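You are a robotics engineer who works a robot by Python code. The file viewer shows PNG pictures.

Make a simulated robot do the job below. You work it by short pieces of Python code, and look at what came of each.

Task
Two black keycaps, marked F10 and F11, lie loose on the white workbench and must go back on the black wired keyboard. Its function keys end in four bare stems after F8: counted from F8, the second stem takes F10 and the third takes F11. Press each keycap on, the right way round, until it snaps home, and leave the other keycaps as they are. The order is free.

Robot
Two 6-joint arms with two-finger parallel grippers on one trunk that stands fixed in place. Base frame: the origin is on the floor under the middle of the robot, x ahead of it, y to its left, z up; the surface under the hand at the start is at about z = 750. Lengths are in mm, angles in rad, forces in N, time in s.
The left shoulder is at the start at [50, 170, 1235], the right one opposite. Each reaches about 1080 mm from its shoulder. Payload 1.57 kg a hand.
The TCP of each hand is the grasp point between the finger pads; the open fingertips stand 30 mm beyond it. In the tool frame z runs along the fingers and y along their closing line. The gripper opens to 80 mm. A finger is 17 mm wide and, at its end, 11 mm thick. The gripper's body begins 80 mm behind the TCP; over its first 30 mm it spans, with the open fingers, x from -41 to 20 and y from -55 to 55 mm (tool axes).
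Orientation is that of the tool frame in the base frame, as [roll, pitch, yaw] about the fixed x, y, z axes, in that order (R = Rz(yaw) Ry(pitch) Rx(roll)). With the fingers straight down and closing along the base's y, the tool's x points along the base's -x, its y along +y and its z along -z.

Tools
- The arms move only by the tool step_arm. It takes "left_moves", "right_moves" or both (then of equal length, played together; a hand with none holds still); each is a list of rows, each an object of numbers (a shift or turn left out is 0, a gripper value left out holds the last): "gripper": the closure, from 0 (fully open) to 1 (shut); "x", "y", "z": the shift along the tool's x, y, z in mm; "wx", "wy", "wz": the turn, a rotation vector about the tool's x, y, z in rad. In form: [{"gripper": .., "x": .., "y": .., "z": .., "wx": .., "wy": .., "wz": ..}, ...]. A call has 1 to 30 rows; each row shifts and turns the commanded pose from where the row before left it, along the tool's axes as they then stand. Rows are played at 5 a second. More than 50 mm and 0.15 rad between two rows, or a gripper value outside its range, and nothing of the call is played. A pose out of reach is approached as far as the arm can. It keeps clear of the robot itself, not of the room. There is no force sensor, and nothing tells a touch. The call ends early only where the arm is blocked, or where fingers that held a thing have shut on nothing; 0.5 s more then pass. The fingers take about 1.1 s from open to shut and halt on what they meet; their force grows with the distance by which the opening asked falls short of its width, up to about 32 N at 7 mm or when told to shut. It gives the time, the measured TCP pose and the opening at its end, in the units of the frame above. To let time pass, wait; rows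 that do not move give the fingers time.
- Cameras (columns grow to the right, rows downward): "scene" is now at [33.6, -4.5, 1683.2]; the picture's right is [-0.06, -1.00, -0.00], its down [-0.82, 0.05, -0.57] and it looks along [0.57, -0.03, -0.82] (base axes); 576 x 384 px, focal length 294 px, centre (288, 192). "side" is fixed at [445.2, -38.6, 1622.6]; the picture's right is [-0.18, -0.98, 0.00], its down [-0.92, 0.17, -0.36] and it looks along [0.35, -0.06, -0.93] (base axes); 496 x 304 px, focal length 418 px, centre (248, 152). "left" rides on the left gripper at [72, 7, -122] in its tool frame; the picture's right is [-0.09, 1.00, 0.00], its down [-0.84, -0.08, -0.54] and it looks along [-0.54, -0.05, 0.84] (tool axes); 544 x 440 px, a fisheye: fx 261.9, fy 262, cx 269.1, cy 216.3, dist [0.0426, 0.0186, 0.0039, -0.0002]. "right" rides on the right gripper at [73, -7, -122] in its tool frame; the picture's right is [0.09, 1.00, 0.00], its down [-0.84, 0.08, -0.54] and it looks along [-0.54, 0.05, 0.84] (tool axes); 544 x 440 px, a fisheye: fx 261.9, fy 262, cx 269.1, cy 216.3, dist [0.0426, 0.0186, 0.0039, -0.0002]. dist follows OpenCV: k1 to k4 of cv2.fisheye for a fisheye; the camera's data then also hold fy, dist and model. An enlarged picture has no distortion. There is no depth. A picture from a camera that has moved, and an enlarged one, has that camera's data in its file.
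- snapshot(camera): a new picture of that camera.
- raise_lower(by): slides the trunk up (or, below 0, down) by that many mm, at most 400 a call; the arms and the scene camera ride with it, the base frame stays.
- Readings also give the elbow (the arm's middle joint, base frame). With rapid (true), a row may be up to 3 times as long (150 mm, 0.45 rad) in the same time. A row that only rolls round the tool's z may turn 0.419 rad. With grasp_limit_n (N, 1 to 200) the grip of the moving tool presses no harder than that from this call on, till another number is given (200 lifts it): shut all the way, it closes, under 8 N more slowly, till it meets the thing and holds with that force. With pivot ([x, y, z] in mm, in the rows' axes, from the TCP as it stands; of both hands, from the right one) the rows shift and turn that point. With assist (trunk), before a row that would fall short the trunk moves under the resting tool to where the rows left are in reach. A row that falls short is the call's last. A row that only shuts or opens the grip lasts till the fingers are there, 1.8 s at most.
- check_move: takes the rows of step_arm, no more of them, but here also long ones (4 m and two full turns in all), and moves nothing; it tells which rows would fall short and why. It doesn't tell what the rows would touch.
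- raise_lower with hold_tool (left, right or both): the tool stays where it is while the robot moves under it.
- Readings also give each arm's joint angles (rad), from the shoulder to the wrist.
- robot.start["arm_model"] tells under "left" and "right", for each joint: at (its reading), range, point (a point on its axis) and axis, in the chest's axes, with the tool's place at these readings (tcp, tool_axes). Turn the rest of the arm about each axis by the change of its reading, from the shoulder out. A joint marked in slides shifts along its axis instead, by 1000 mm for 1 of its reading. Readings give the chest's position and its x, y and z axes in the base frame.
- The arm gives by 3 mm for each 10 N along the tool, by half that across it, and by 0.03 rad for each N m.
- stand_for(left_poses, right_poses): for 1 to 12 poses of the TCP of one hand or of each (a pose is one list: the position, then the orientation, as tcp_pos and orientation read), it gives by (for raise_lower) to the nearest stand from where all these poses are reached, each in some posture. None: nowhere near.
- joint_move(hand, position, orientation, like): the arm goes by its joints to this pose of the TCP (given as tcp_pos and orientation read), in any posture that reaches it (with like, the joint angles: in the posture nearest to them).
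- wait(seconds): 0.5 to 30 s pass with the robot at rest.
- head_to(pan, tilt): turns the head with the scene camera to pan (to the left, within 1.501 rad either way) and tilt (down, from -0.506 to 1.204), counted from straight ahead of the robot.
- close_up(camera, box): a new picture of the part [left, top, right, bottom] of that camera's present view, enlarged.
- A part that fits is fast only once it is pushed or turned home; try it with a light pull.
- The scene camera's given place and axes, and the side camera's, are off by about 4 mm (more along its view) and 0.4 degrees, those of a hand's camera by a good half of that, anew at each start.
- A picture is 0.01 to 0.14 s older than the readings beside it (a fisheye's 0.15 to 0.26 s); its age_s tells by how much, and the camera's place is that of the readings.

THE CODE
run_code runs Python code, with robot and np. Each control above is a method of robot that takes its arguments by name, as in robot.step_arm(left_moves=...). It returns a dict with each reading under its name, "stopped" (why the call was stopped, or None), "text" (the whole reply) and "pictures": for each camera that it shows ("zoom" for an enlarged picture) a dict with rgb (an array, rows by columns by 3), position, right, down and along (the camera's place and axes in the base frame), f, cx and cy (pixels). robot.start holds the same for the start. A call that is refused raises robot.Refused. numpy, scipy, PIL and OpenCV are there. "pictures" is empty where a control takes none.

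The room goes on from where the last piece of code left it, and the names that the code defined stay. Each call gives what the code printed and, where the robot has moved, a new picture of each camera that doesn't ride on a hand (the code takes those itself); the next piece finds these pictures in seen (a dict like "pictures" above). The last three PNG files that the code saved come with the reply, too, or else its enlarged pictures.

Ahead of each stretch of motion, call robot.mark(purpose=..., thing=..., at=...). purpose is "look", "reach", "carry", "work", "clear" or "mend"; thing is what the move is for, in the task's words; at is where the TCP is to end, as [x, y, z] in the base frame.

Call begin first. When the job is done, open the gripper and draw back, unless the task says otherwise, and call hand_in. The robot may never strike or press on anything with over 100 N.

Request:
begin()

```text
The code runs in /workdir/runs/start0.
t: 0.0
left_tcp_pos: [793.3, 170.7, 1013.3]
left_orientation: [-3.141, -0.001, 3.141]
left_grip_width: 80.1
left_joint angles: [0.0, 0.0, 0.155, 0.187, 0.0, -1.571, 0.0]
left_elbow: [693.0, 168.8, 1235.9]
right_tcp_pos: [651.9, -342.3, 1013.6]
right_orientation: [-3.141, 0.001, -3.14]
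right_grip_width: 80.0
right_joint angles: [0.281, 0.0, 0.108, 0.117, 0.0, -1.569, -0.281]
right_elbow: [552.8, -314.8, 1235.2]
trunk travel left (down, up): [-740.0, 230.0]
chest position: [1.5, 0.5, 1233.2]
chest axes: [[1.0, 0.0004, -0.0007], [-0.0004, 1.0, 0.0002], [0.0007, -0.0002, 1.0]]
head pan, tilt: [-0.058, 0.967]
at 0 s; pictures: scene, side
```

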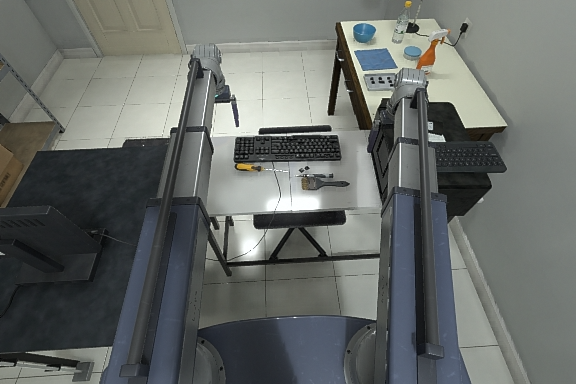

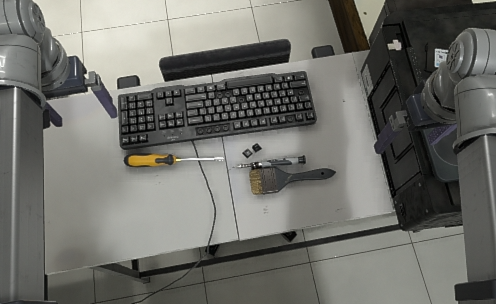

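```python
from PIL import Image
import json
def save(p,name,scale=1):
    im=Image.fromarray(p['rgb'])
    if scale!=1: im=im.resize((int(im.width*scale),int(im.height*scale)),Image.LANCZOS)
    im.save(name)
def info(p): return {k:(v if k!='rgb' else v.shape) for k,v in p.items()}
print(robot.start.keys())
print(robot.start['arm_model'])
for k,p in robot.start['pictures'].items(): print(k,info(p))
r=robot.close_up(camera='side',box=[110,60,330,205]); zs0=r['pictures']['zoom']; print(info(zs0)); save(zs0,'a.png')
r=robot.close_up(camera='side',box=[212,120,295,171]); zs1=r['pictures']['zoom']; print(info(zs1)); save(zs1,'b.png')
r=robot.close_up(camera='side',box=[175,100,258,151]); zs2=r['pictures']['zoom']; print(info(zs2)); save(zs2,'c.png')
```

```text
dict_keys(['stopped', 'text', 't', 'left_tcp_pos', 'left_orientation', 'left_grip_width', 'left_joint angles', 'left_elbow', 'right_tcp_pos', 'right_orientation', 'right_grip_width', 'right_joint angles', 'right_elbow', 'trunk travel left (down, up)', 'chest position', 'chest axes', 'head pan, tilt', 'pictures', 'arm_model'])
{'left': {'at': [0.0, 0.0, 0.15568, 0.18692, 0.0, -1.57097, 0.0], 'range': [[-1.8675, 1.8675], [0.0, 0.0], [0.0, 0.24435], [0.0, 0.24435], [-2.86234, 2.86234], [-2.00713, 2.00713], [-3.00197, 3.00197]], 'point': [[49.2, 170.3, -109.3], [49.1, 170.3, 0.7], [484.7, 170.3, 1.0], [691.7, 170.3, 1.2], [691.7, 170.3, 1.2], [791.7, 170.3, 1.2], [791.7, 170.3, -63.8]], 'axis': [[-0.0007, 0.0002, 1.0], [0.0, 0.0, 0.0], [1.0, 0.0, 0.0007], [1.0, 0.0, 0.0007], [-1.0, 0.0, -0.0007], [0.0, -1.0, 0.0002], [-0.0007, 0.0002, 1.0]], 'slides': [False, False, True, True, False, False, False], 'tcp': [791.8, 170.3, -218.8], 'tool_axes': [[-1.0, 0.0, -0.0007], [0.0, 1.0, -0.0002], [0.0007, -0.0002, -1.0]]}, 'right':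 {'at': [0.2803, 0.0, 0.10821, 0.11641, 0.00035, -1.56957, -0.281], 'range': [[-1.8675, 1.8675], [0.0, 0.0], [0.0, 0.24435], [0.0, 0.24435], [-2.86234, 2.86234], [-2.00713, 2.00713], [-3.00197, 3.00197]], 'point': [[49.2, -169.7, -109.2], [49.1, -169.7, 0.8], [422.2, -277.1, 1.1], [553.2, -314.9, 1.2], [553.2, -314.9, 1.2], [649.3, -342.5, 1.2], [649.4, -342.5, -63.8]], 'axis': [[0.0007, -0.0002, -1.0], [0.0, 0.0, 0.0], [0.961, -0.2767, 0.0008], [0.961, -0.2767, 0.0008], [0.961, -0.2767, 0.0008], [-0.2767, -0.961, -0.0003], [0.0021, -0.0003, -1.0]], 'slides': [False, False, True, True, False, False, False], 'tcp': [649.8, -342.6, -218.8], 'tool_axes': [[-1.0, -0.0006, -0.0021], [-0.0006, 1.0, -0.0003], [0.0021, -0.0003, -1.0]]}}
scene {'position': array([  33.6,   -4.5, 1683.2]), 'right': array([-5.640e-02, -9.984e-01, -2.000e-04]), 'down': array([-0.822 ,  0.0465, -0.5676]), 'along': array([ 0.5667, -0.0318, -0.8233]), 'f': 293.7, 'cx': 288.0, 'cy': 192.0, 'age_s': 0.043, 'rgb': (384, 576, 3)}
right {'position': array([ 578.5, -349.9, 1134.8]), 'right': array([-9.400e-02,  9.956e-01, -6.000e-04]), 'down': array([0.8366, 0.0793, 0.5421]), 'along': array([ 0.5397,  0.0504, -0.8403]), 'f': 261.9, 'cx': 269.1, 'cy': 216.3, 'fy': 262.0, 'dist': array([ 0.0426,  0.0186,  0.0039, -0.0002]), 'model': 'fisheye', 'age_s': 0.216, 'rgb': (440, 544, 3)}
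left {'position': array([ 720.4,  176.9, 1134.3]), 'right': array([0.0916, 0.9958, 0.0014]), 'down': array([ 0.8377, -0.0778,  0.5405]), 'along': array([ 0.5383, -0.0484, -0.8413]), 'f': 261.9, 'cx': 269.1, 'cy': 216.3, 'fy': 262.0, 'dist': array([ 0.0426,  0.0186,  0.0039, -0.0002]), 'model': 'fisheye', 'age_s': 0.157, 'rgb': (440, 544, 3)}
side {'position': array([ 445.2,  -38.6, 1622.6]), 'right': array([-0.1804, -0.9836,  0.    ]), 'down': array([-0.9193,  0.1686, -0.3557]), 'along': array([ 0.3498, -0.0642, -0.9346]), 'f': 417.6, 'cx': 248.0, 'cy': 152.0, 'age_s': 0.016, 'rgb': (304, 496, 3)}
{'position': array([ 445.2,  -38.6, 1622.6]), 'right': array([-0.1804, -0.9836,  0.    ]), 'down': array([-0.9193,  0.1686, -0.3557]), 'along': array([ 0.3498, -0.0642, -0.9346]), 'f': 875.6, 'cx': 306.7, 'cy': 192.9, 'age_s': 0.016, 'rgb': (304, 496, 3)}
{'position': array([ 445.2,  -38.6, 1622.6]), 'right': array([-0.1804, -0.9836,  0.    ]), 'down': array([-0.9193,  0.1686, -0.3557]), 'along': array([ 0.3498, -0.0642, -0.9346]), 'f': 2489.3, 'cx': 215.2, 'cy': 190.7, 'age_s': 0.016, 'rgb': (304, 496, 3)}
{'position': array([ 445.2,  -38.6, 1622.6]), 'right': array([-0.1804, -0.9836,  0.    ]), 'down': array([-0.9193,  0.1686, -0.3557]), 'along': array([ 0.3498, -0.0642, -0.9346]), 'f': 2489.3, 'cx': 435.8, 'cy': 310.0, 'age_s': 0.016, 'rgb': (304, 496, 3)}
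at 0 s; pictures: a.png, b.png, c.png
```

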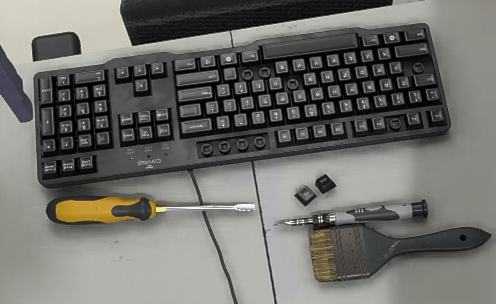

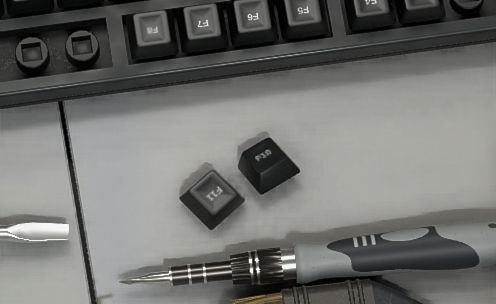

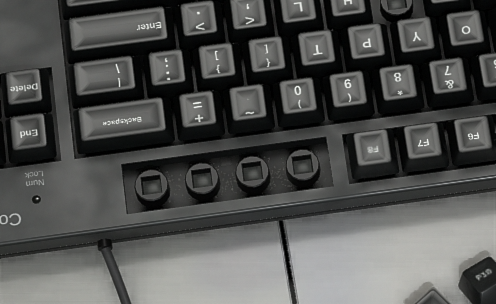

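```python
def cu(cam,box,name=None,scale=2):
    p=robot.close_up(camera=cam,box=box)['pictures']['zoom']
    if name: save(p,name,scale)
    return p
zs3=cu('side',[235,138,271,162],'a.png'); print(info(zs3))
zc1=cu('scene',[285,155,325,182],'b.png'); print(info(zc1))
zc2=cu('scene',[255,140,315,180],'c.png'); print(info(zc2))
```

```text
{'position': array([ 445.2,  -38.6, 1622.6]), 'right': array([-0.1804, -0.9836,  0.    ]), 'down': array([-0.9193,  0.1686, -0.3557]), 'along': array([ 0.3498, -0.0642, -0.9346]), 'f': 5289.8, 'cx': 184.7, 'cy': 177.3, 'age_s': 0.016, 'rgb': (304, 496, 3)}
{'position': array([  33.6,   -4.5, 1683.2]), 'right': array([-5.640e-02, -9.984e-01, -2.000e-04]), 'down': array([-0.822 ,  0.0465, -0.5676]), 'along': array([ 0.5667, -0.0318, -0.8233]), 'f': 4177.6, 'cx': 46.2, 'cy': 526.2, 'age_s': 0.043, 'rgb': (384, 576, 3)}
{'position': array([  33.6,   -4.5, 1683.2]), 'right': array([-5.640e-02, -9.984e-01, -2.000e-04]), 'down': array([-0.822 ,  0.0465, -0.5676]), 'along': array([ 0.5667, -0.0318, -0.8233]), 'f': 2819.9, 'cx': 316.8, 'cy': 499.2, 'age_s': 0.043, 'rgb': (384, 576, 3)}
at 0 s; pictures: a.png, b.png, c.png
```

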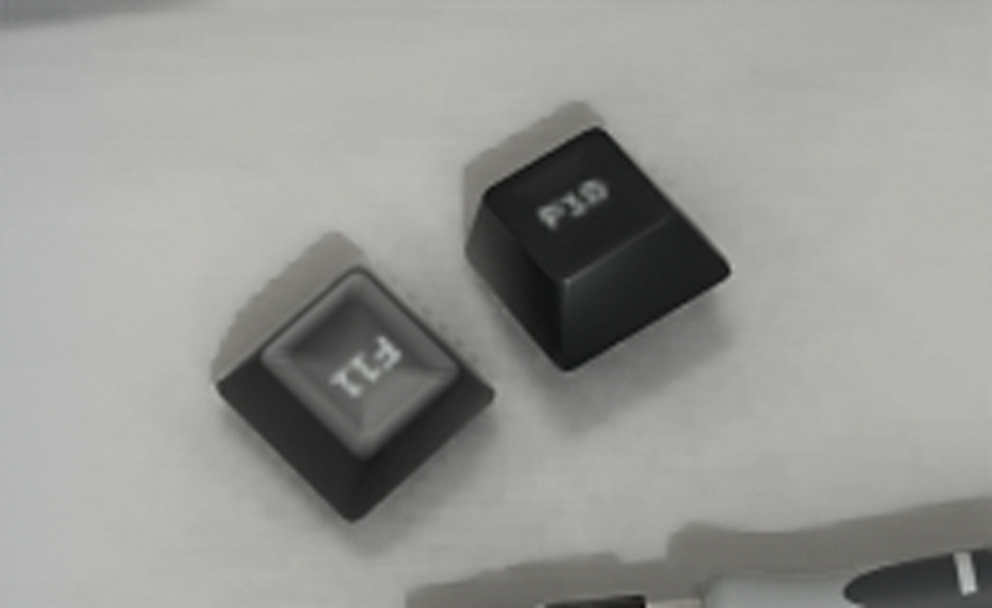

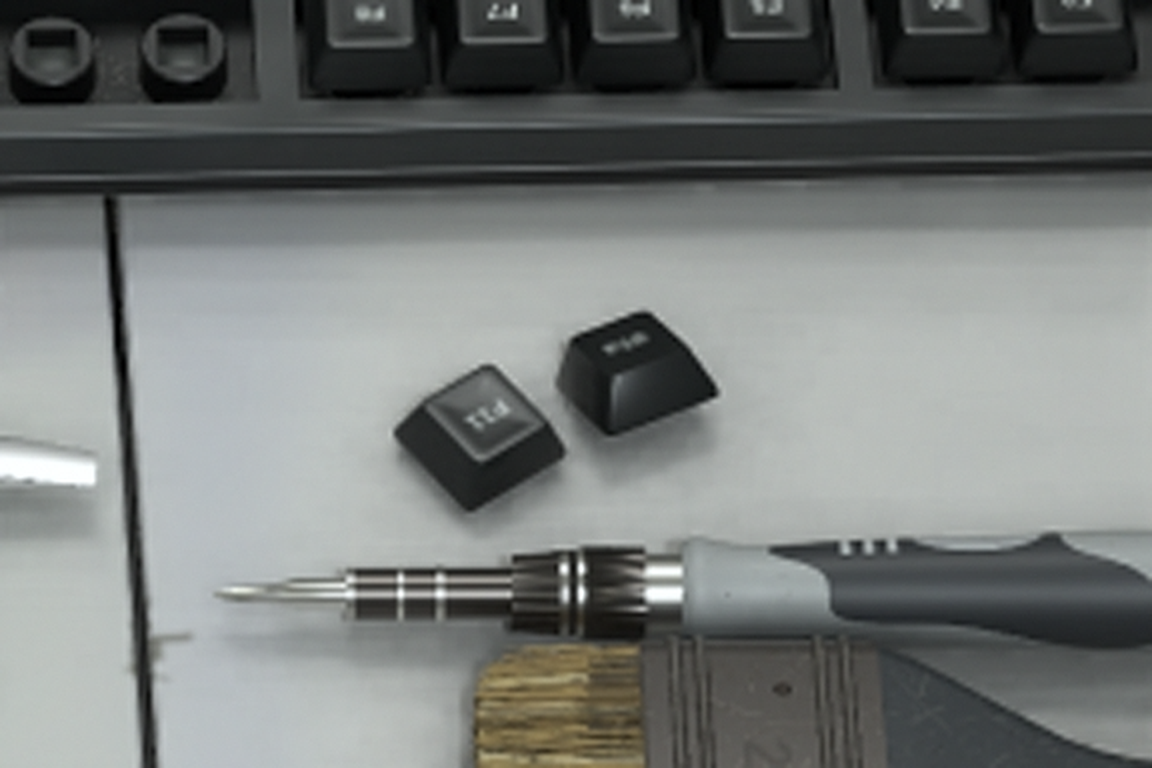

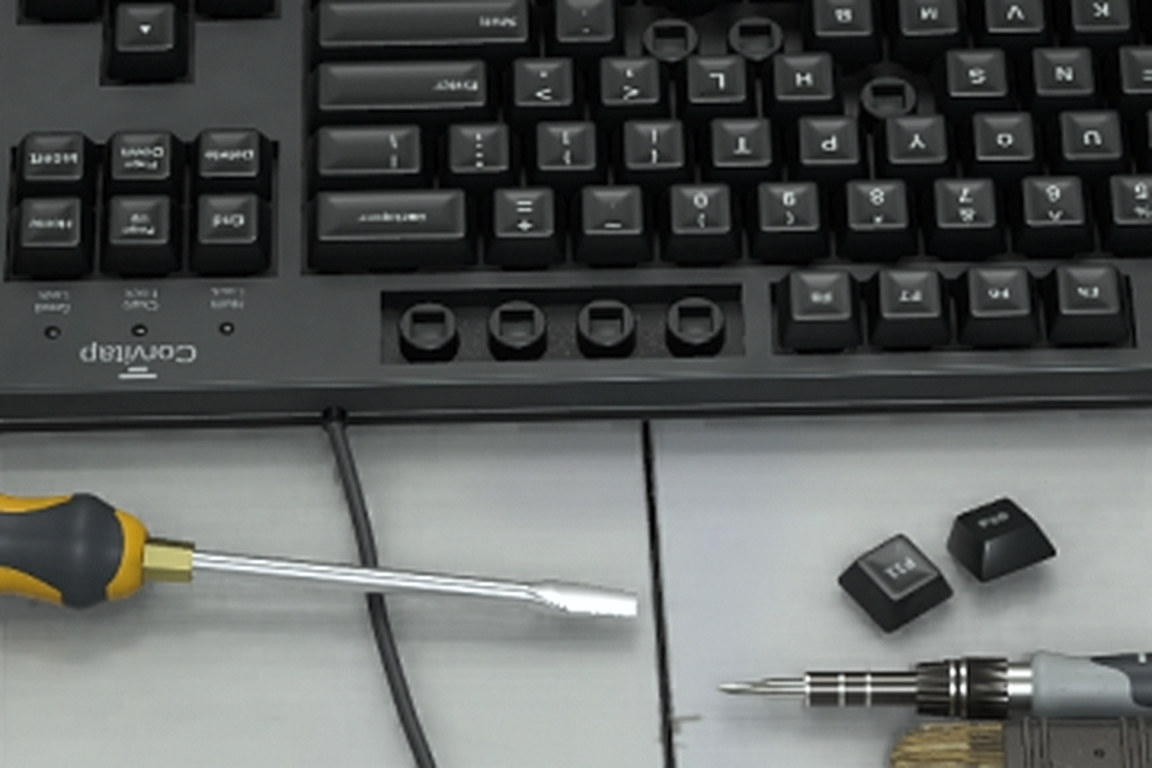

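```python
import cv2
from scipy.spatial.transform import Rotation as Rot
from scipy.optimize import least_squares
def axes(p):
    M=np.array([p['right'],p['down'],p['along']],float)
    U,S,Vt=np.linalg.svd(M); return U@Vt
def proj(p,X):
    X=np.atleast_2d(np.array(X,float)); c=(X-p['position'])@axes(p).T
    if p.get('model')=='fisheye':
        r=np.hypot(c[:,0],c[:,1]); th=np.arctan2(r,c[:,2]); k=p['dist']
        td=th*(1+k[0]*th**2+k[1]*th**4+k[2]*th**6+k[3]*th**8)
        s=td/np.maximum(r,1e-9)
        return np.c_[p['cx']+p['f']*c[:,0]*s,p['cy']+p.get('fy',p['f'])*c[:,1]*s]
    return np.c_[p['cx']+p['f']*c[:,0]/c[:,2],p['cy']+p['f']*c[:,1]/c[:,2]]
def ray(p,u,v):
    x=(u-p['cx'])/p['f']; y=(v-p['cy'])/p.get('fy',p['f'])
    if p.get('model')=='fisheye':
        td=np.hypot(x,y); th=td; k=p['dist']
        for i in range(20): th=td/(1+k[0]*th**2+k[1]*th**4+k[2]*th**6+k[3]*th**8)
        d=np.array([x/td*np.sin(th),y/td*np.sin(th),np.cos(th)])
    else: d=np.array([x,y,1.])
    d=axes(p).T@d; return d/np.linalg.norm(d)
def onz(p,u,v,z):
    d=ray(p,u,v); return p['position']+d*(z-p['position'][2])/d[2]
def tri(obs):
    A=np.zeros((3,3));b=np.zeros(3)
    for p,u,v in obs:
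        d=ray(p,u,v); M=np.eye(3)-np.outer(d,d); A+=M; b+=M@p['position']
    X=np.linalg.solve(A,b)
    return X,[np.linalg.norm(np.cross(X-p['position'],ray(p,u,v))) for p,u,v in obs]
def look(cam,X,half,name=None,scale=2):
    s=robot.snapshot(camera=cam)['pictures'][cam]
    u,v=proj(s,X)[0]; H,W=s['rgb'].shape[:2]
    hw=half; hh=half*H/W
    box=[int(round(max(0,u-hw))),int(round(max(0,v-hh))),int(round(min(W,u+hw))),int(round(min(H,v+hh)))]
    return cu(cam,box,name,scale)
np.set_printoptions(precision=2,suppress=True)
print(tri([(zs3,365/2,365/2),(zc1,487/2,413/2)]))
print(tri([(zs3,573/2,203/2),(zc1,626/2,343/2)]))
zr0=look('right',[765,-105,757],25,'a.png'); print(info(zr0))
zl0=look('left',[765,-105,757],25,'b.png'); print(info(zl0))
a=robot.snapshot(camera='left')['pictures']['left'];b=robot.snapshot(camera='right')['pictures']['right']
Image.fromarray(np.hstack([a['rgb'],b['rgb']])).save('c.png')
```

```text
(array([759.37, -97.96, 780.54]), [np.float64(2.0745332662882654), np.float64(2.074533266288306)])
(array([ 770.83, -118.26,  780.38]), [np.float64(2.1666870991958094), np.float64(2.1666870991957583)])
{'position': array([ 578.5, -349.9, 1134.8]), 'right': array([-0.09,  1.  , -0.  ]), 'down': array([0.84, 0.08, 0.54]), 'along': array([ 0.54,  0.05, -0.84]), 'f': 2029.4, 'cx': -806.3, 'cy': 417.0, 'age_s': 0.216, 'rgb': (544, 544, 3)}
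{'position': array([ 720.4,  176.9, 1134.3]), 'right': array([0.09, 1.  , 0.  ]), 'down': array([ 0.84, -0.08,  0.54]), 'along': array([ 0.54, -0.05, -0.84]), 'f': 1688.7, 'cx': 1610.6, 'cy': 973.3, 'age_s': 0.157, 'rgb': (544, 544, 3)}
at 0 s; pictures: a.png, b.png, c.png
```

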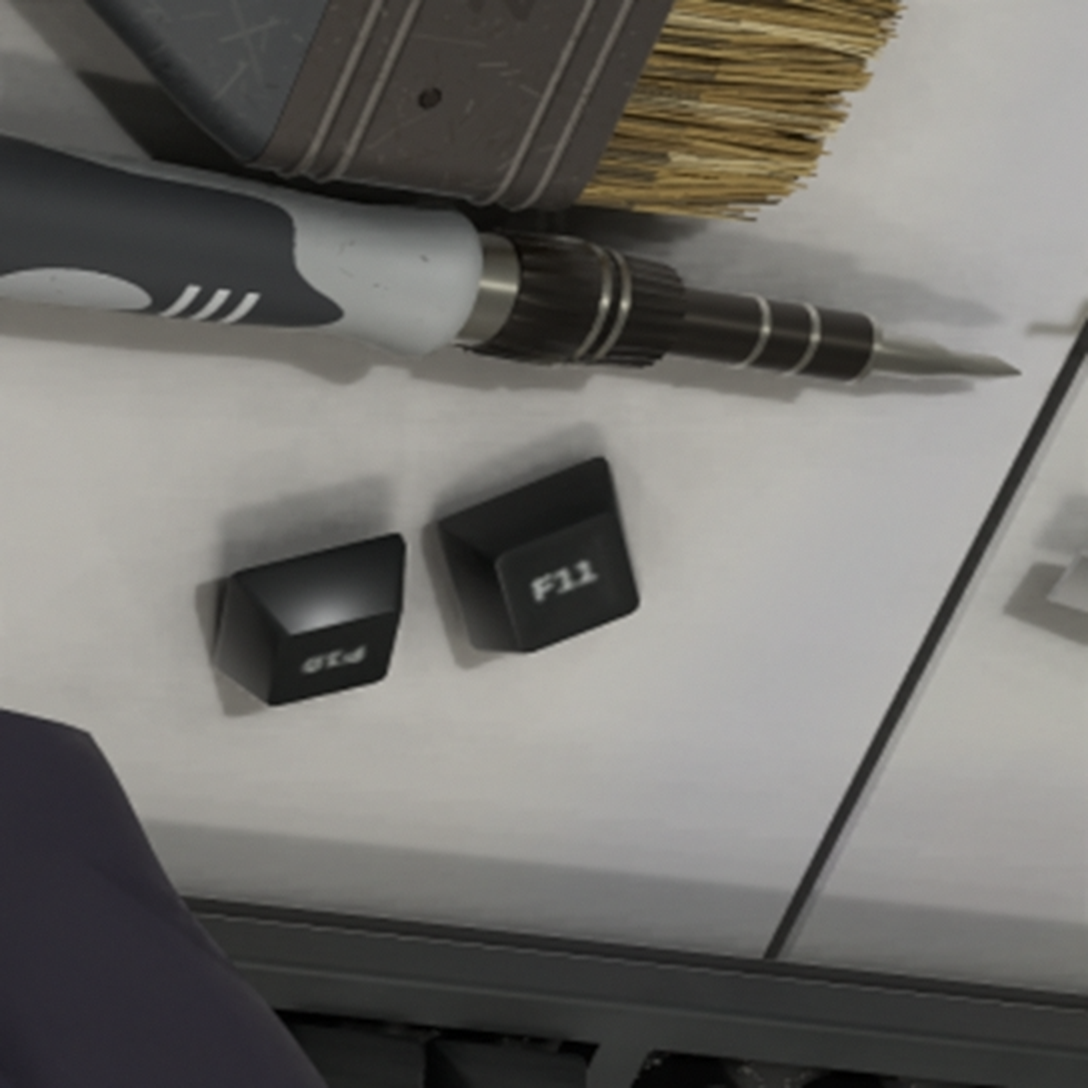

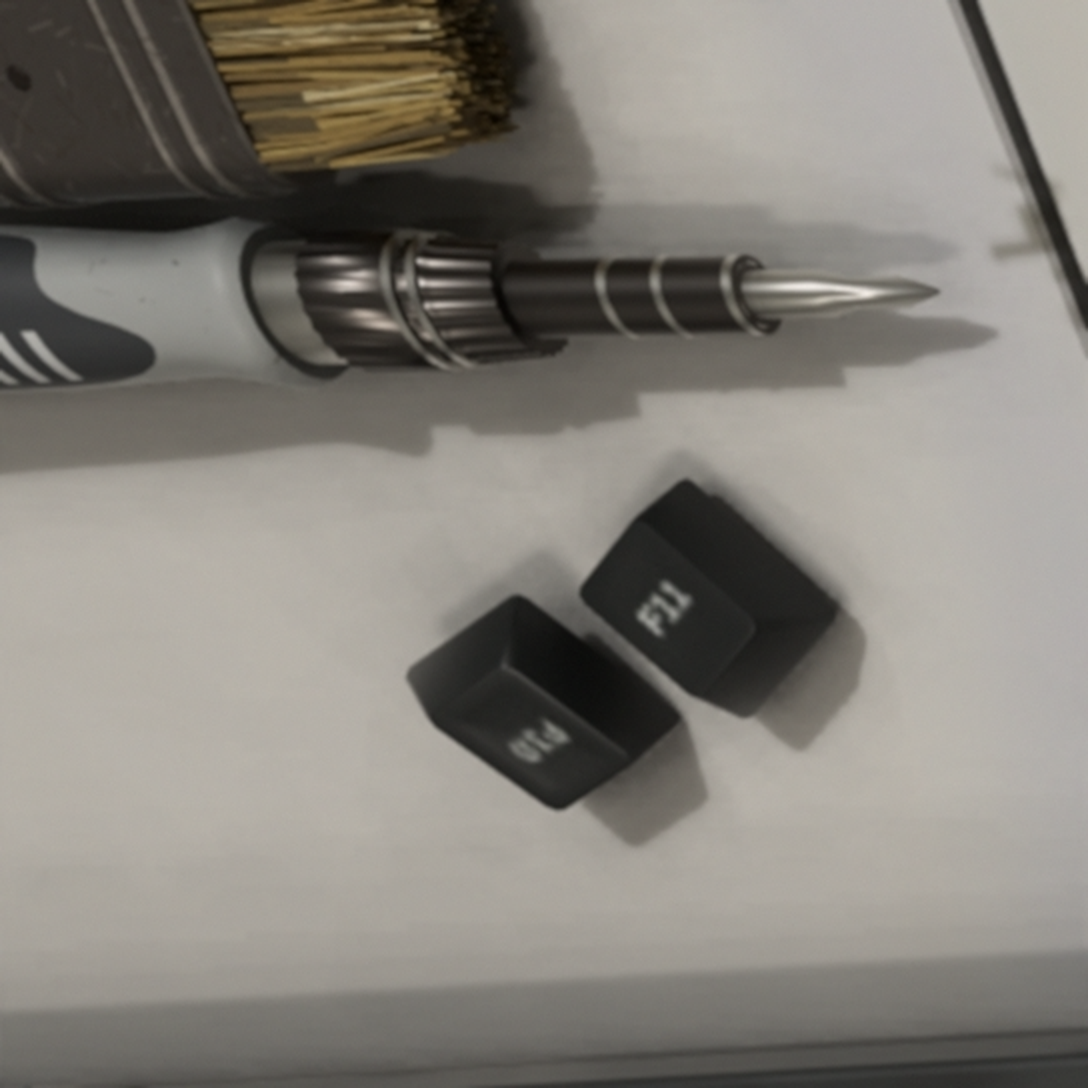

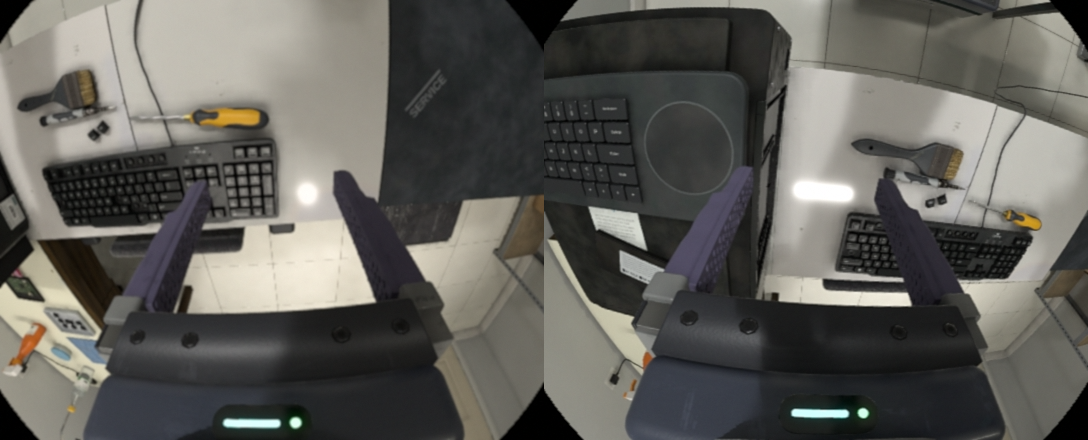

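```python
for rows in ([{'z':20}]*12,[{'z':220}],[{'x':-110,'y':230}],[{'wy':0.5}]):
    r=robot.check_move(right_moves=rows); print(r['text']); print('--')
print(robot.stand_for(right_poses=[[765,-110,785,np.pi,0,np.pi]])['text'])
print(robot.stand_for(right_poses=[[765,-110,785,np.pi,0,np.pi],[765,-110,850,np.pi,0,np.pi]])['text'])
r=robot.check_move(right_moves=[{'z':20}]*5,left_moves=[{'z':20}]*5); print(r['text']); print('--')
```

```text
right hand would fall short: row 1, 2, 3, 4, 5, 6, 7, 8, 9, 10, 11, 12 (row 1: the arm can't take that pose from this posture; short by 20.0 mm and 0.0 rad; no clear posture reaches the last pose from here; with assist the robot looks for a place from which the rows are in reach)
--
right hand would fall short: row 1 (row 1: the arm can't take that pose from this posture; short by 219.0 mm and 0.0 rad; no clear posture reaches the last pose from here; with assist the robot looks for a place from which the rows are in reach)
--
every row is in reach
--
right hand would fall short: row 1 (row 1: the arm can't take that pose from this posture; short by 1.0 mm and 0.367 rad; no clear posture reaches the last pose from here; it does with the tool turned by [0.0, -0.524, 0.0] rad about the base axes; with assist the robot looks for a place from which the rows are in reach)
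--
by: None
by: None
left hand would fall short: row 1, 2, 3, 4, 5 (row 1: the arm can't take that pose from this posture; short by 20.0 mm and 0.0 rad; the last pose is in reach with the trunk moved by -100.0 mm; with assist the robot looks for a place from which the rows are in reach)
right hand would fall short: row 1, 2, 3, 4, 5 (row 1: the arm can't take that pose from this posture; short by 20.0 mm and 0.0 rad; the last pose is in reach with the trunk moved by -100.0 mm; with assist the robot looks for a place from which the rows are in reach)
--
at 0 s; pictures: scene, side
```

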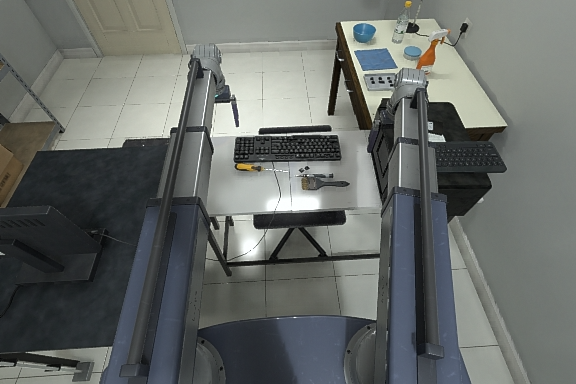

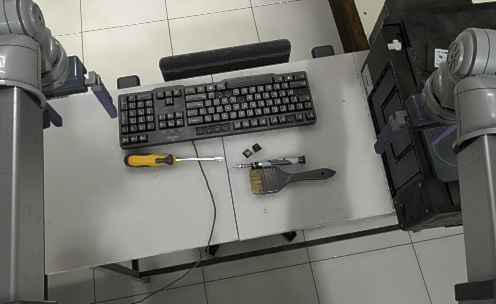

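```python
print(tri([(zs2,252,168),(zc2,607/2,323/2)]))
zr1=look('right',[818,-25,775],25,'a.png'); print(info(zr1))
zl1=look('left',[818,-25,775],30,'b.png'); print(info(zl1))
zs4=cu('side',[190,112,246,146],'c.png'); print(info(zs4))
```

```text
(array([826.31, -41.56, 783.66]), [np.float64(1.8865532602932917), np.float64(1.8865532602932864)])
{'position': array([ 578.5, -349.9, 1134.8]), 'right': array([-0.09,  1.  , -0.  ]), 'down': array([0.84, 0.08, 0.54]), 'along': array([ 0.54,  0.05, -0.84]), 'f': 2025.9, 'cx': -1110.9, 'cy': 125.4, 'age_s': 0.216, 'rgb': (544, 544, 3)}
{'position': array([ 720.4,  176.9, 1134.3]), 'right': array([0.09, 1.  , 0.  ]), 'down': array([ 0.84, -0.08,  0.54]), 'along': array([ 0.54, -0.05, -0.84]), 'f': 1781.5, 'cx': 1236.4, 'cy': 758.9, 'age_s': 0.157, 'rgb': (544, 544, 3)}
{'position': array([ 445.2,  -38.6, 1622.6]), 'right': array([-0.18, -0.98,  0.  ]), 'down': array([-0.92,  0.17, -0.36]), 'along': array([ 0.35, -0.06, -0.93]), 'f': 3698.9, 'cx': 513.7, 'cy': 355.7, 'age_s': 0.016, 'rgb': (304, 496, 3)}
at 0 s; pictures: a.png, b.png, c.png
```

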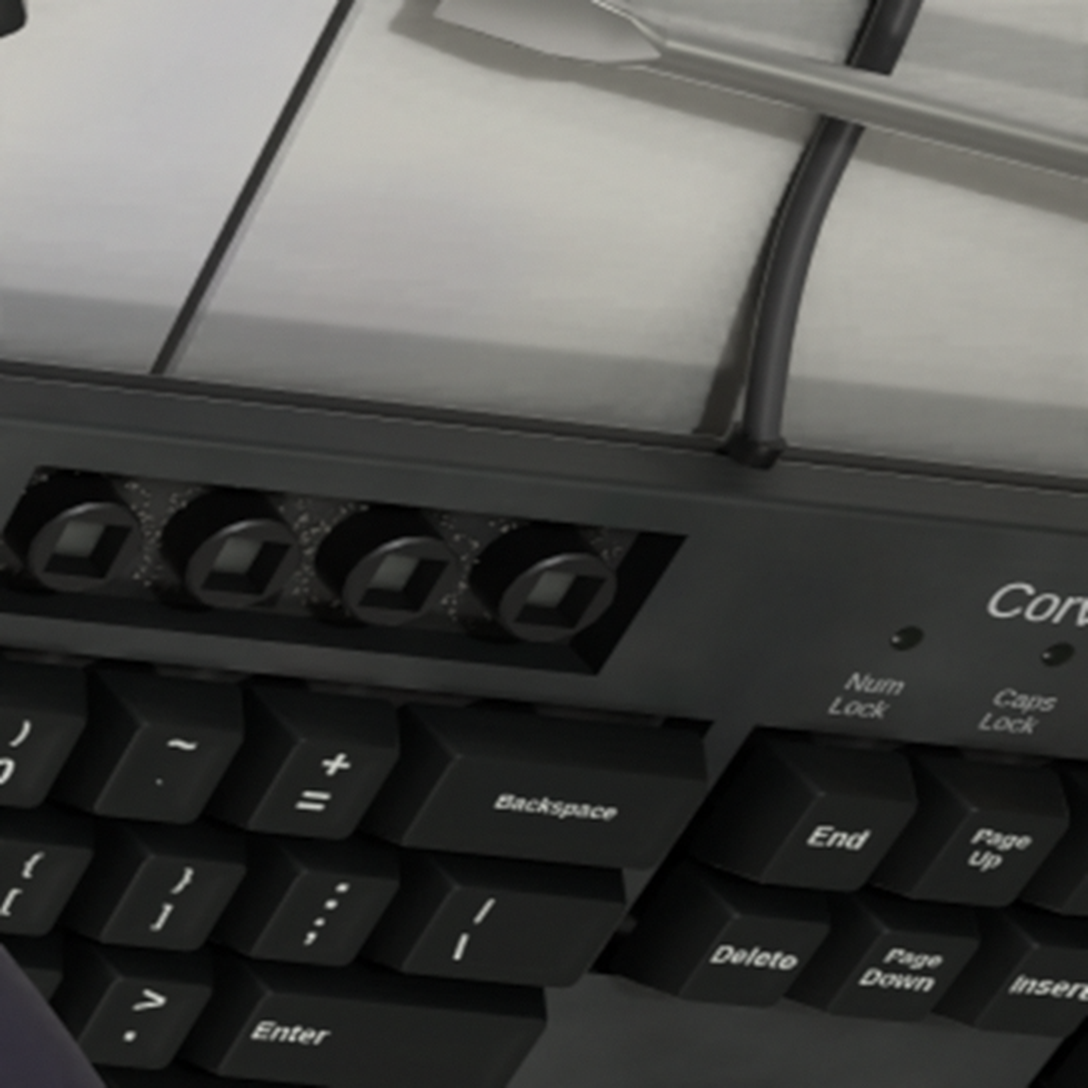

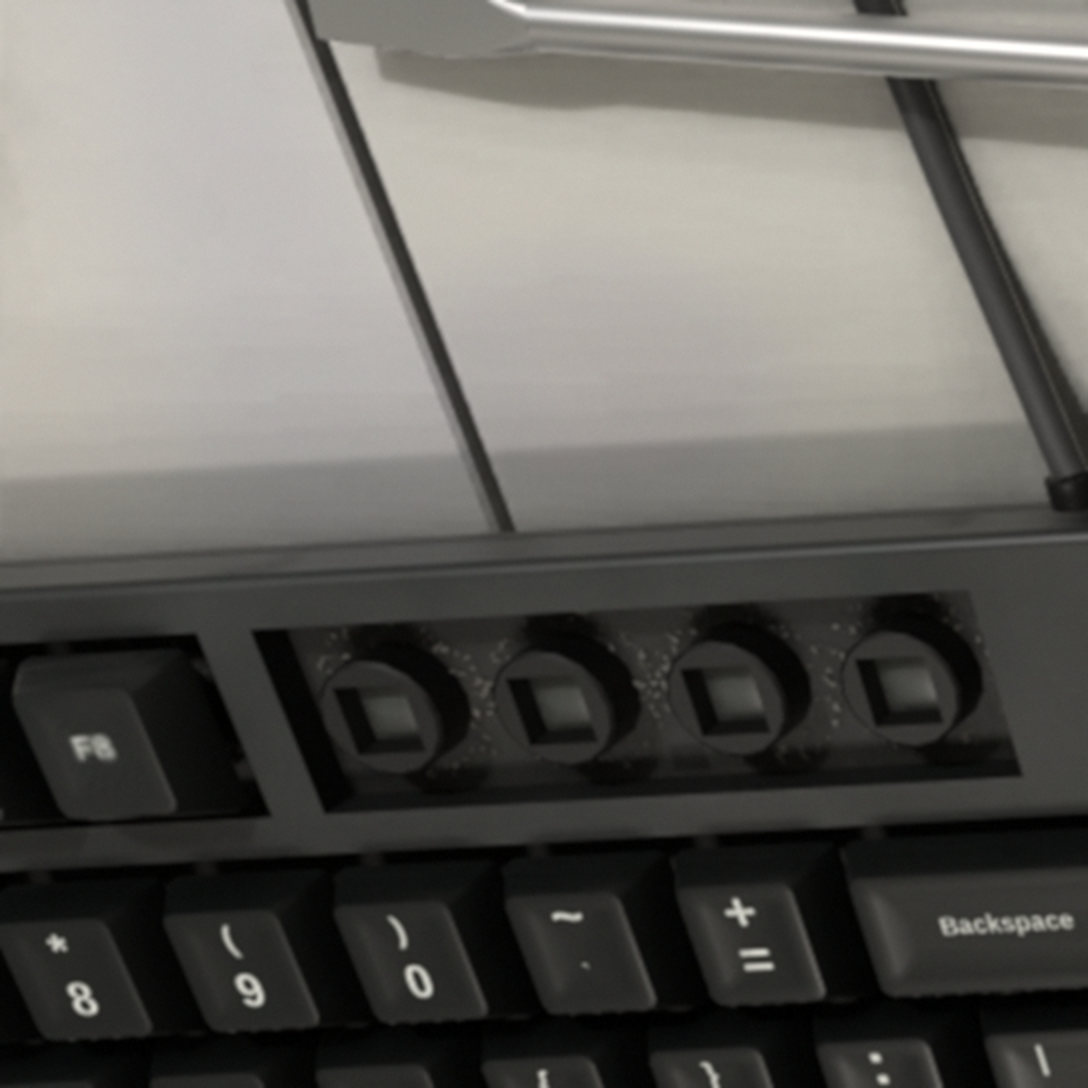

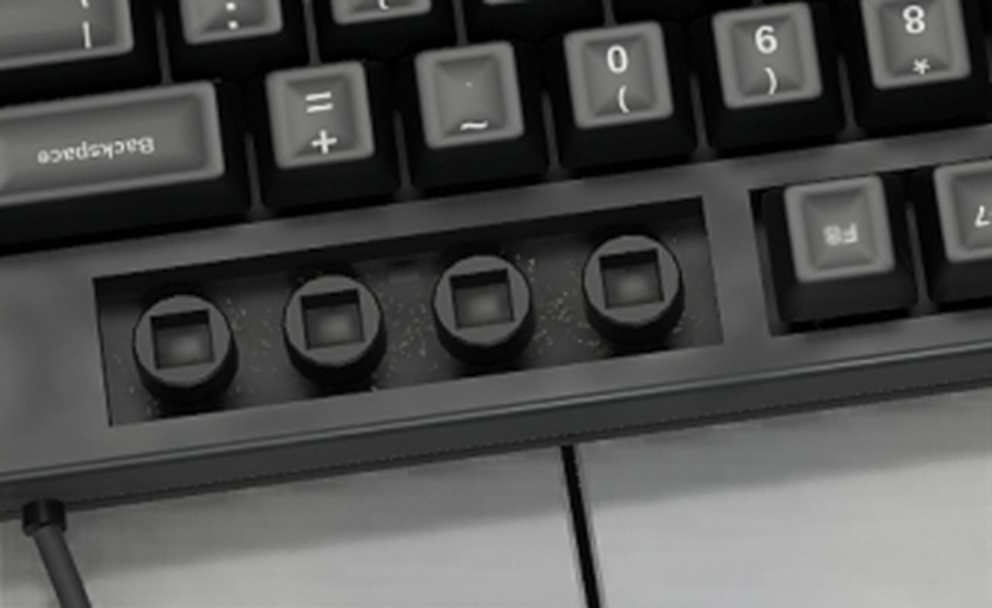

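```python
pics={'zs4':('side',zs4),'zs3':('side',zs3),'zs1':('side',zs1),'zc1':('scene',zc1),'zc2':('scene',zc2),'zr0':('right',zr0),'zr1':('right',zr1),'zl0':('left',zl0),'zl1':('left',zl1)}
O={ 'W1':dict(zs4=(724,343),zl1=(252,631),zr1=(37,466),zc2=(745,357)),
'W2':dict(zs4=(701,197),zl1=(326,813),zc2=(741,285)),
'W3':dict(zs4=(110,426),zl1=(970,590),zr1=(687,535),zc2=(381,364)),
'W4':dict(zs4=(93,278),zl1=(1022,776),zr1=(600,675),zc2=(381,292)),
'plus':dict(zs4=(323,141),zl1=(739,911),zr1=(335,764),zc2=(525,225)),
'eq':dict(zs4=(319,103),zl1=(757,960),zr1=(313,801),zc2=(525,206)),
'tilde':dict(zs4=(474,125),zl1=(567,917),zr1=(182,745),zc2=(613,224)),
'F8':dict(zs4=(840,236),zl1=(94,748),zc2=(821,297)),
'S9':dict(zs4=(632,276.5),zl1=(380,719),zr1=(85.5,549)),
'S10':dict(zs4=(482,295.5),zl1=(553,710),zr1=(242,566.5)),
'S11':dict(zs4=(332,316.5),zl1=(726,700),zr1=(399.5,583.5)),
'S12':dict(zs4=(182,337),zl1=(901,691),zr1=(557,601)),
'tip':dict(zc1=(215,594),zr0=(1021,373),zl0=(940,291),zs1=(238,562)),
'11B++':dict(zs3=(353,523),zc1=(470,513),zr0=(606,455),zl0=(688,478)),
'11B-+':dict(zs3=(497,396),zc1=(568,452),zr0=(437,521)),
'11B+-':dict(zs3=(215,385),zc1=(393,433),zl0=(839,612)),
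'11B--':dict(zr0=(474,645),zl0=(748,718)),
'11T++':dict(zs3=(362,460),zc1=(480,463),zr0=(612,512),zl0=(643,520)),
'11T-+':dict(zs3=(463,372),zc1=(545,424),zr0=(496,556),zl0=(579,595)),
'11T+-':dict(zs3=(260,350),zc1=(424,405),zr0=(640,608),zl0=(757,625)),
'11T--':dict(zs3=(357,263),zc1=(488,362),zr0=(524,653),zl0=(695,697)),
'10T++':dict(zs3=(598,124),zc1=(648,309),zr0=(270,707),zl0=(560,811)),
'10T-+':dict(zs3=(483,193),zc1=(575,335),zr0=(386,680),zl0=(632,760)),
'10T+-':dict(zs3=(668,217),zc1=(684,345),zr0=(288,634),zl0=(437,722)),
'10T--':dict(zs3=(566,281),zc1=(612,376),zr0=(400,610),zl0=(507,665)),
'10B-+':dict(zs3=(464,248),zc1=(555,385),zl0=(683,716)),
'10B--':dict(zs3=(565,373),zc1=(609,437),zr0=(405,533),zl0=(520,594)),
'10B+-':dict(zs3=(733,272),zc1=(721,394),zr0=(232,572),zl0=(406,675)),
}
def corr(p,d):
    # d: 3 transl (camera axes) + 3 rot (camera axes)
    q=dict(p); A=axes(p); q['position']=p['position']+A.T@d[:3]
    A2=(A.T@Rot.from_rotvec(d[3:]).as_matrix()).T
    q['right'],q['down'],q['along']=A2; return q
cams=['side','scene','left','right']
sig={'side':[2.5,2.5,5,.005,.005,.005],'scene':[2.5,2.5,5,.005,.005,.005],'left':[1.4,1.4,2,.003,.003,.003],'right':[1.4,1.4,2,.003,.003,.003]}
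def bundle(O,pics):
    names=list(O)
    X0=np.array([tri([(pics[k][1],u/2,v/2) for k,(u,v) in O[n].items()])[0] for n in names])
    def res(x):
        D={c:x[6*i:6*i+6] for i,c in enumerate(cams)}; X=x[24:].reshape(-1,3)
        Q={k:corr(p,D[c]) for k,(c,p) in pics.items()}
        r=[D[c]/sig[c] for c in cams]
        for n,Xi in zip(names,X):
            for k,uv in O[n].items(): r.append((proj(Q[k],Xi)[0]-np.array(uv)/2)/1.0)
        return np.concatenate(r)
    s=least_squares(res,np.r_[np.zeros(24),X0.ravel()],x_scale=np.r_[np.tile([1,1,1,.002,.002,.002],4),np.ones(X0.size)],loss='soft_l1')
    D={c:s.x[6*i:6*i+6] for i,c in enumerate(cams)}
    return D,dict(zip(names,s.x[24:].reshape(-1,3))),s
D,P,s=bundle(O,pics)
for c in cams: print(c,D[c][:3],D[c][3:]*1000)
for n in P: print(n,P[n],[np.round(np.linalg.norm(proj(corr(pics[k][1],D[pics[k][0]]),P[n])[0]-np.array(uv)/2),1).item() for k,uv in O[n].items()])
```

```text
side [ 0.18 -0.1   2.65] [0.66 1.39 0.4 ]
scene [-0.15  0.64  1.54] [-5.2  -2.58  6.55]
left [ 0.35 -0.17 -0.52] [ 1.26 -1.18 -1.6 ]
right [-0.38  0.33 -0.18] [-2.03  0.25  0.6 ]
W1 [823.38 -70.44 763.34] [0.6, 0.2, 0.5, 0.5]
W2 [843.84 -71.03 763.29] [0.3, 0.5, 0.6]
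W3 [825.92   7.4  763.54] [0.3, 0.3, 0.3, 0.3]
W4 [846.3    6.72 763.92] [0.4, 0.9, 0.6, 0.4]
plus [856.13 -25.17 771.76] [0.8, 0.4, 0.3, 0.2]
eq [861.81 -25.31 771.67] [0.9, 0.5, 0.2, 0.2]
tilde [855.03 -44.14 771.77] [0.5, 0.2, 0.2, 0.4]
F8 [831.76 -87.07 771.53] [1.1, 0.7, 0.1]
S9 [834.04 -60.54 763.81] [0.5, 0.4, 0.0]
S10 [834.82 -41.54 763.77] [0.9, 0.7, 0.2]
S11 [835.41 -22.48 763.84] [0.8, 0.7, 0.3]
S12 [836.07  -3.33 763.93] [0.3, 0.4, 0.2]
tip [742.28 -58.71 753.31] [0.1, 0.5, 0.3, 0.6]
11B++ [757.25 -95.79 749.57] [0.5, 0.5, 0.6, 0.5]
11B-+ [ 766.76 -110.55  749.47] [0.8, 1.2, 0.3]
11B+- [771.91 -86.18 749.81] [0.7, 0.3, 1.1]
11B-- [ 781.32 -101.11  749.8 ] [0.4, 0.4]
11T++ [760.18 -97.26 756.96] [0.4, 0.1, 0.7, 0.4]
11T-+ [ 766.56 -107.43  757.08] [0.5, 1.5, 0.6, 0.9]
11T+- [771.18 -90.15 757.41] [2.7, 1.4, 0.6, 0.3]
11T-- [ 777.76 -100.15  757.53] [2.0, 0.8, 1.0, 1.1]
10T++ [ 788.43 -123.53  754.37] [0.4, 1.3, 0.6, 1.2]
10T-+ [ 783.71 -112.36  754.88] [0.3, 2.3, 0.3, 0.6]
10T+- [ 776.96 -127.53  759.31] [1.0, 1.9, 0.8, 1.5]
10T-- [ 772.42 -117.07  759.66] [2.8, 0.4, 0.9, 0.8]
10B-+ [ 781.32 -110.27  747.26] [2.4, 0.4, 1.8]
10B-- [ 766.23 -116.29  753.79] [0.9, 0.5, 0.7, 0.5]
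10B+- [ 772.91 -132.8   753.63] [0.8, 0.1, 0.3, 1.3]
at 0 s; pictures: none, as the robot has not moved
```

```python
f1=cu('side',[75,70,135,125],'a.png')
f2=cu('left',[160,160,250,233],'b.png')
f3=cu('scene',[215,85,260,132],'c.png')
print(info(f1),info(f2),info(f3))
```

```text
{'position': array([ 445.2,  -38.6, 1622.6]), 'right': array([-0.18, -0.98,  0.  ]), 'down': array([-0.92,  0.17, -0.36]), 'along': array([ 0.35, -0.06, -0.93]), 'f': 2308.3, 'cx': 1038.4, 'cy': 453.2, 'age_s': 0.016, 'rgb': (304, 496, 3)} {'position': array([ 720.4,  176.9, 1134.3]), 'right': array([0.09, 1.  , 0.  ]), 'down': array([ 0.84, -0.08,  0.54]), 'along': array([ 0.54, -0.05, -0.84]), 'f': 1464.1, 'cx': 650.9, 'cy': 390.6, 'age_s': 0.157, 'rgb': (544, 544, 3)} {'position': array([  33.6,   -4.5, 1683.2]), 'right': array([-0.06, -1.  , -0.  ]), 'down': array([-0.82,  0.05, -0.57]), 'along': array([ 0.57, -0.03, -0.82]), 'f': 2399.9, 'cx': 700.6, 'cy': 874.2, 'age_s': 0.043, 'rgb': (384, 576, 3)}
at 0 s; pictures: a.png, b.png, c.png
```

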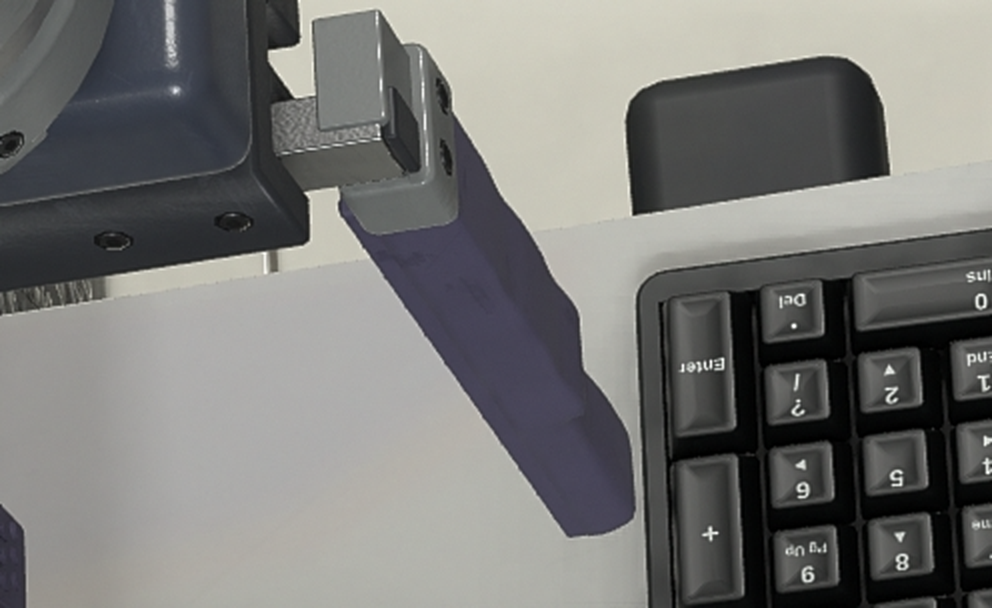

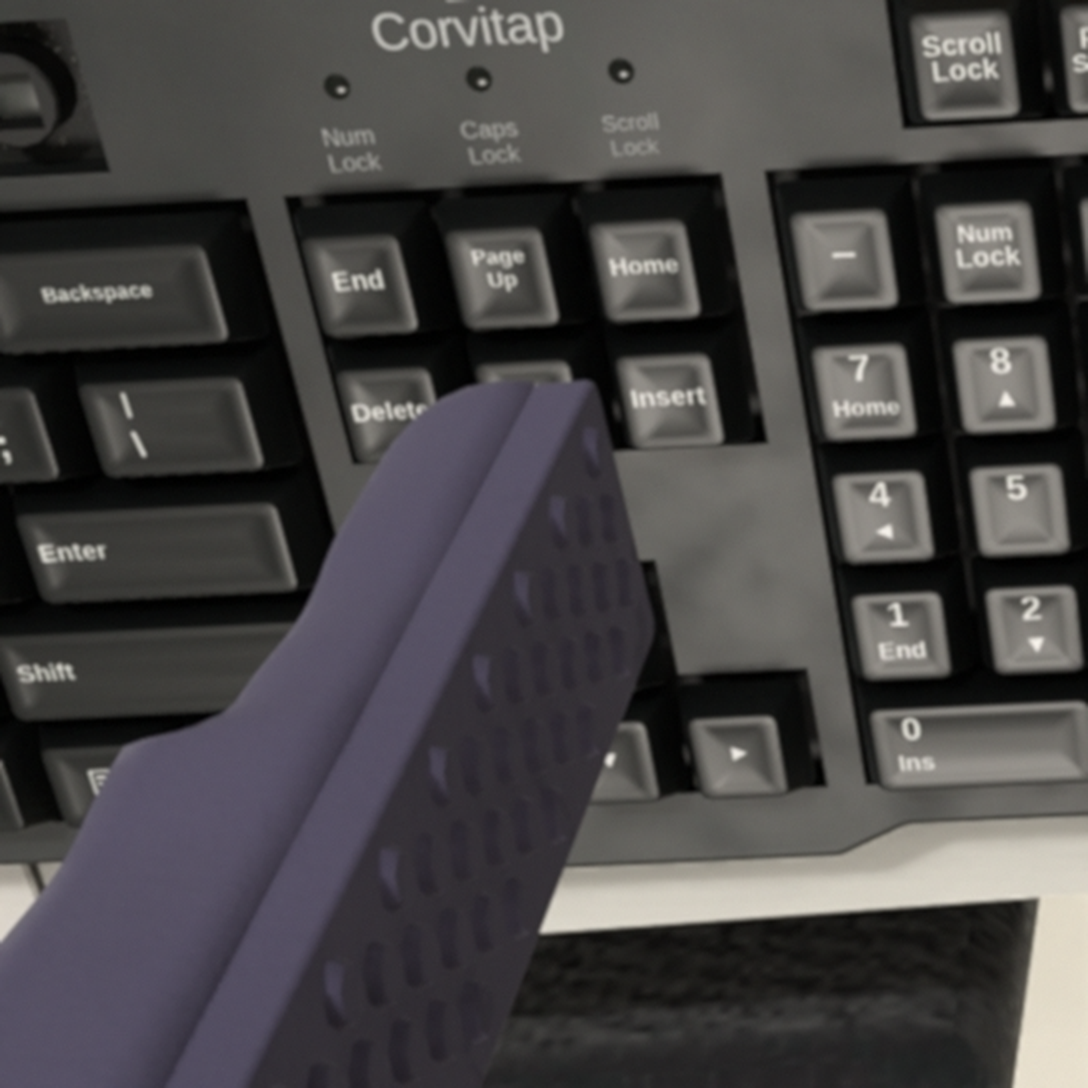

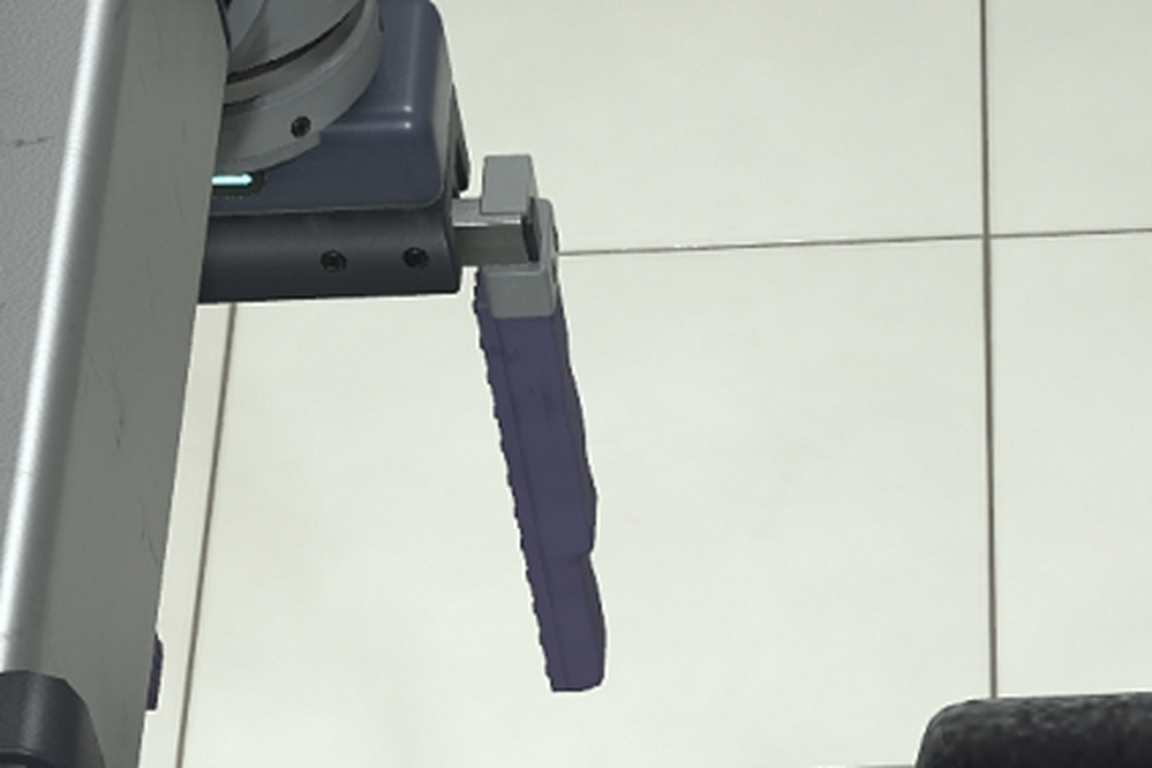

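```python
def rect(p,c,half,z,res=10):
    n=int(2*half*res); ii,jj=np.meshgrid(np.arange(n)+.5,np.arange(n)+.5,indexing='ij')
    X=np.stack([c[0]+half-ii/res,c[1]+half-jj/res,np.full(ii.shape,z)],-1).reshape(-1,3)
    uv=(proj(p,X)-.5).reshape(n,n,2).astype(np.float32)
    im=cv2.remap(p['rgb'],uv[...,0],uv[...,1],cv2.INTER_CUBIC)
    f=lambda Q:(int(round((c[1]+half-Q[1])*res)),int(round((c[0]+half-Q[0])*res)))
    for g in range(int(np.ceil((c[0]-half)/10))*10,int(c[0]+half),10):
        cv2.line(im,f([g,c[1]+half]),f([g,c[1]+half-2]),(255,255,0),1); cv2.putText(im,str(g),f([g,c[1]+half-2]),0,.4,(255,255,0))
    for g in range(int(np.ceil((c[1]-half)/10))*10,int(c[1]+half),10):
        cv2.line(im,f([c[0]+half,g]),f([c[0]+half-2,g]),(255,255,0),1); cv2.putText(im,str(g),f([c[0]+half-3,g]),0,.4,(255,255,0))
    return im,f
c11=np.mean([P['11B'+k] for k in('++','+-','-+','--')],0); a11=np.array([np.cos(np.radians(122.9)),np.sin(np.radians(122.9)),0]); b11=np.cross([0,0,1],a11)
ims=[]
for k in('zs1','zl0','zr0'):
    im,f=rect(corr(pics[k][1],D[pics[k][0]]),[763,-103],32,753.5,8)
    for sg in(1,-1):
        pts=[f(c11+a11*u+b11*sg*v) for u,v in[(-8.5,10),(8.5,10),(8.5,21),(-8.5,21)]]
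        cv2.polylines(im,[np.array(pts)],True,(255,0,0),1)
    ims.append(im)
Image.fromarray(np.hstack(ims)).save('a.png')
ims=[]
for k in('zs4','zl1'):
    im,f=rect(corr(pics[k][1],D[pics[k][0]]),[842,-55],42,771.7,9); ims.append(im)
Image.fromarray(np.hstack(ims)).save('b.png')
```

```text
at 0 s; pictures: a.png, b.png
```

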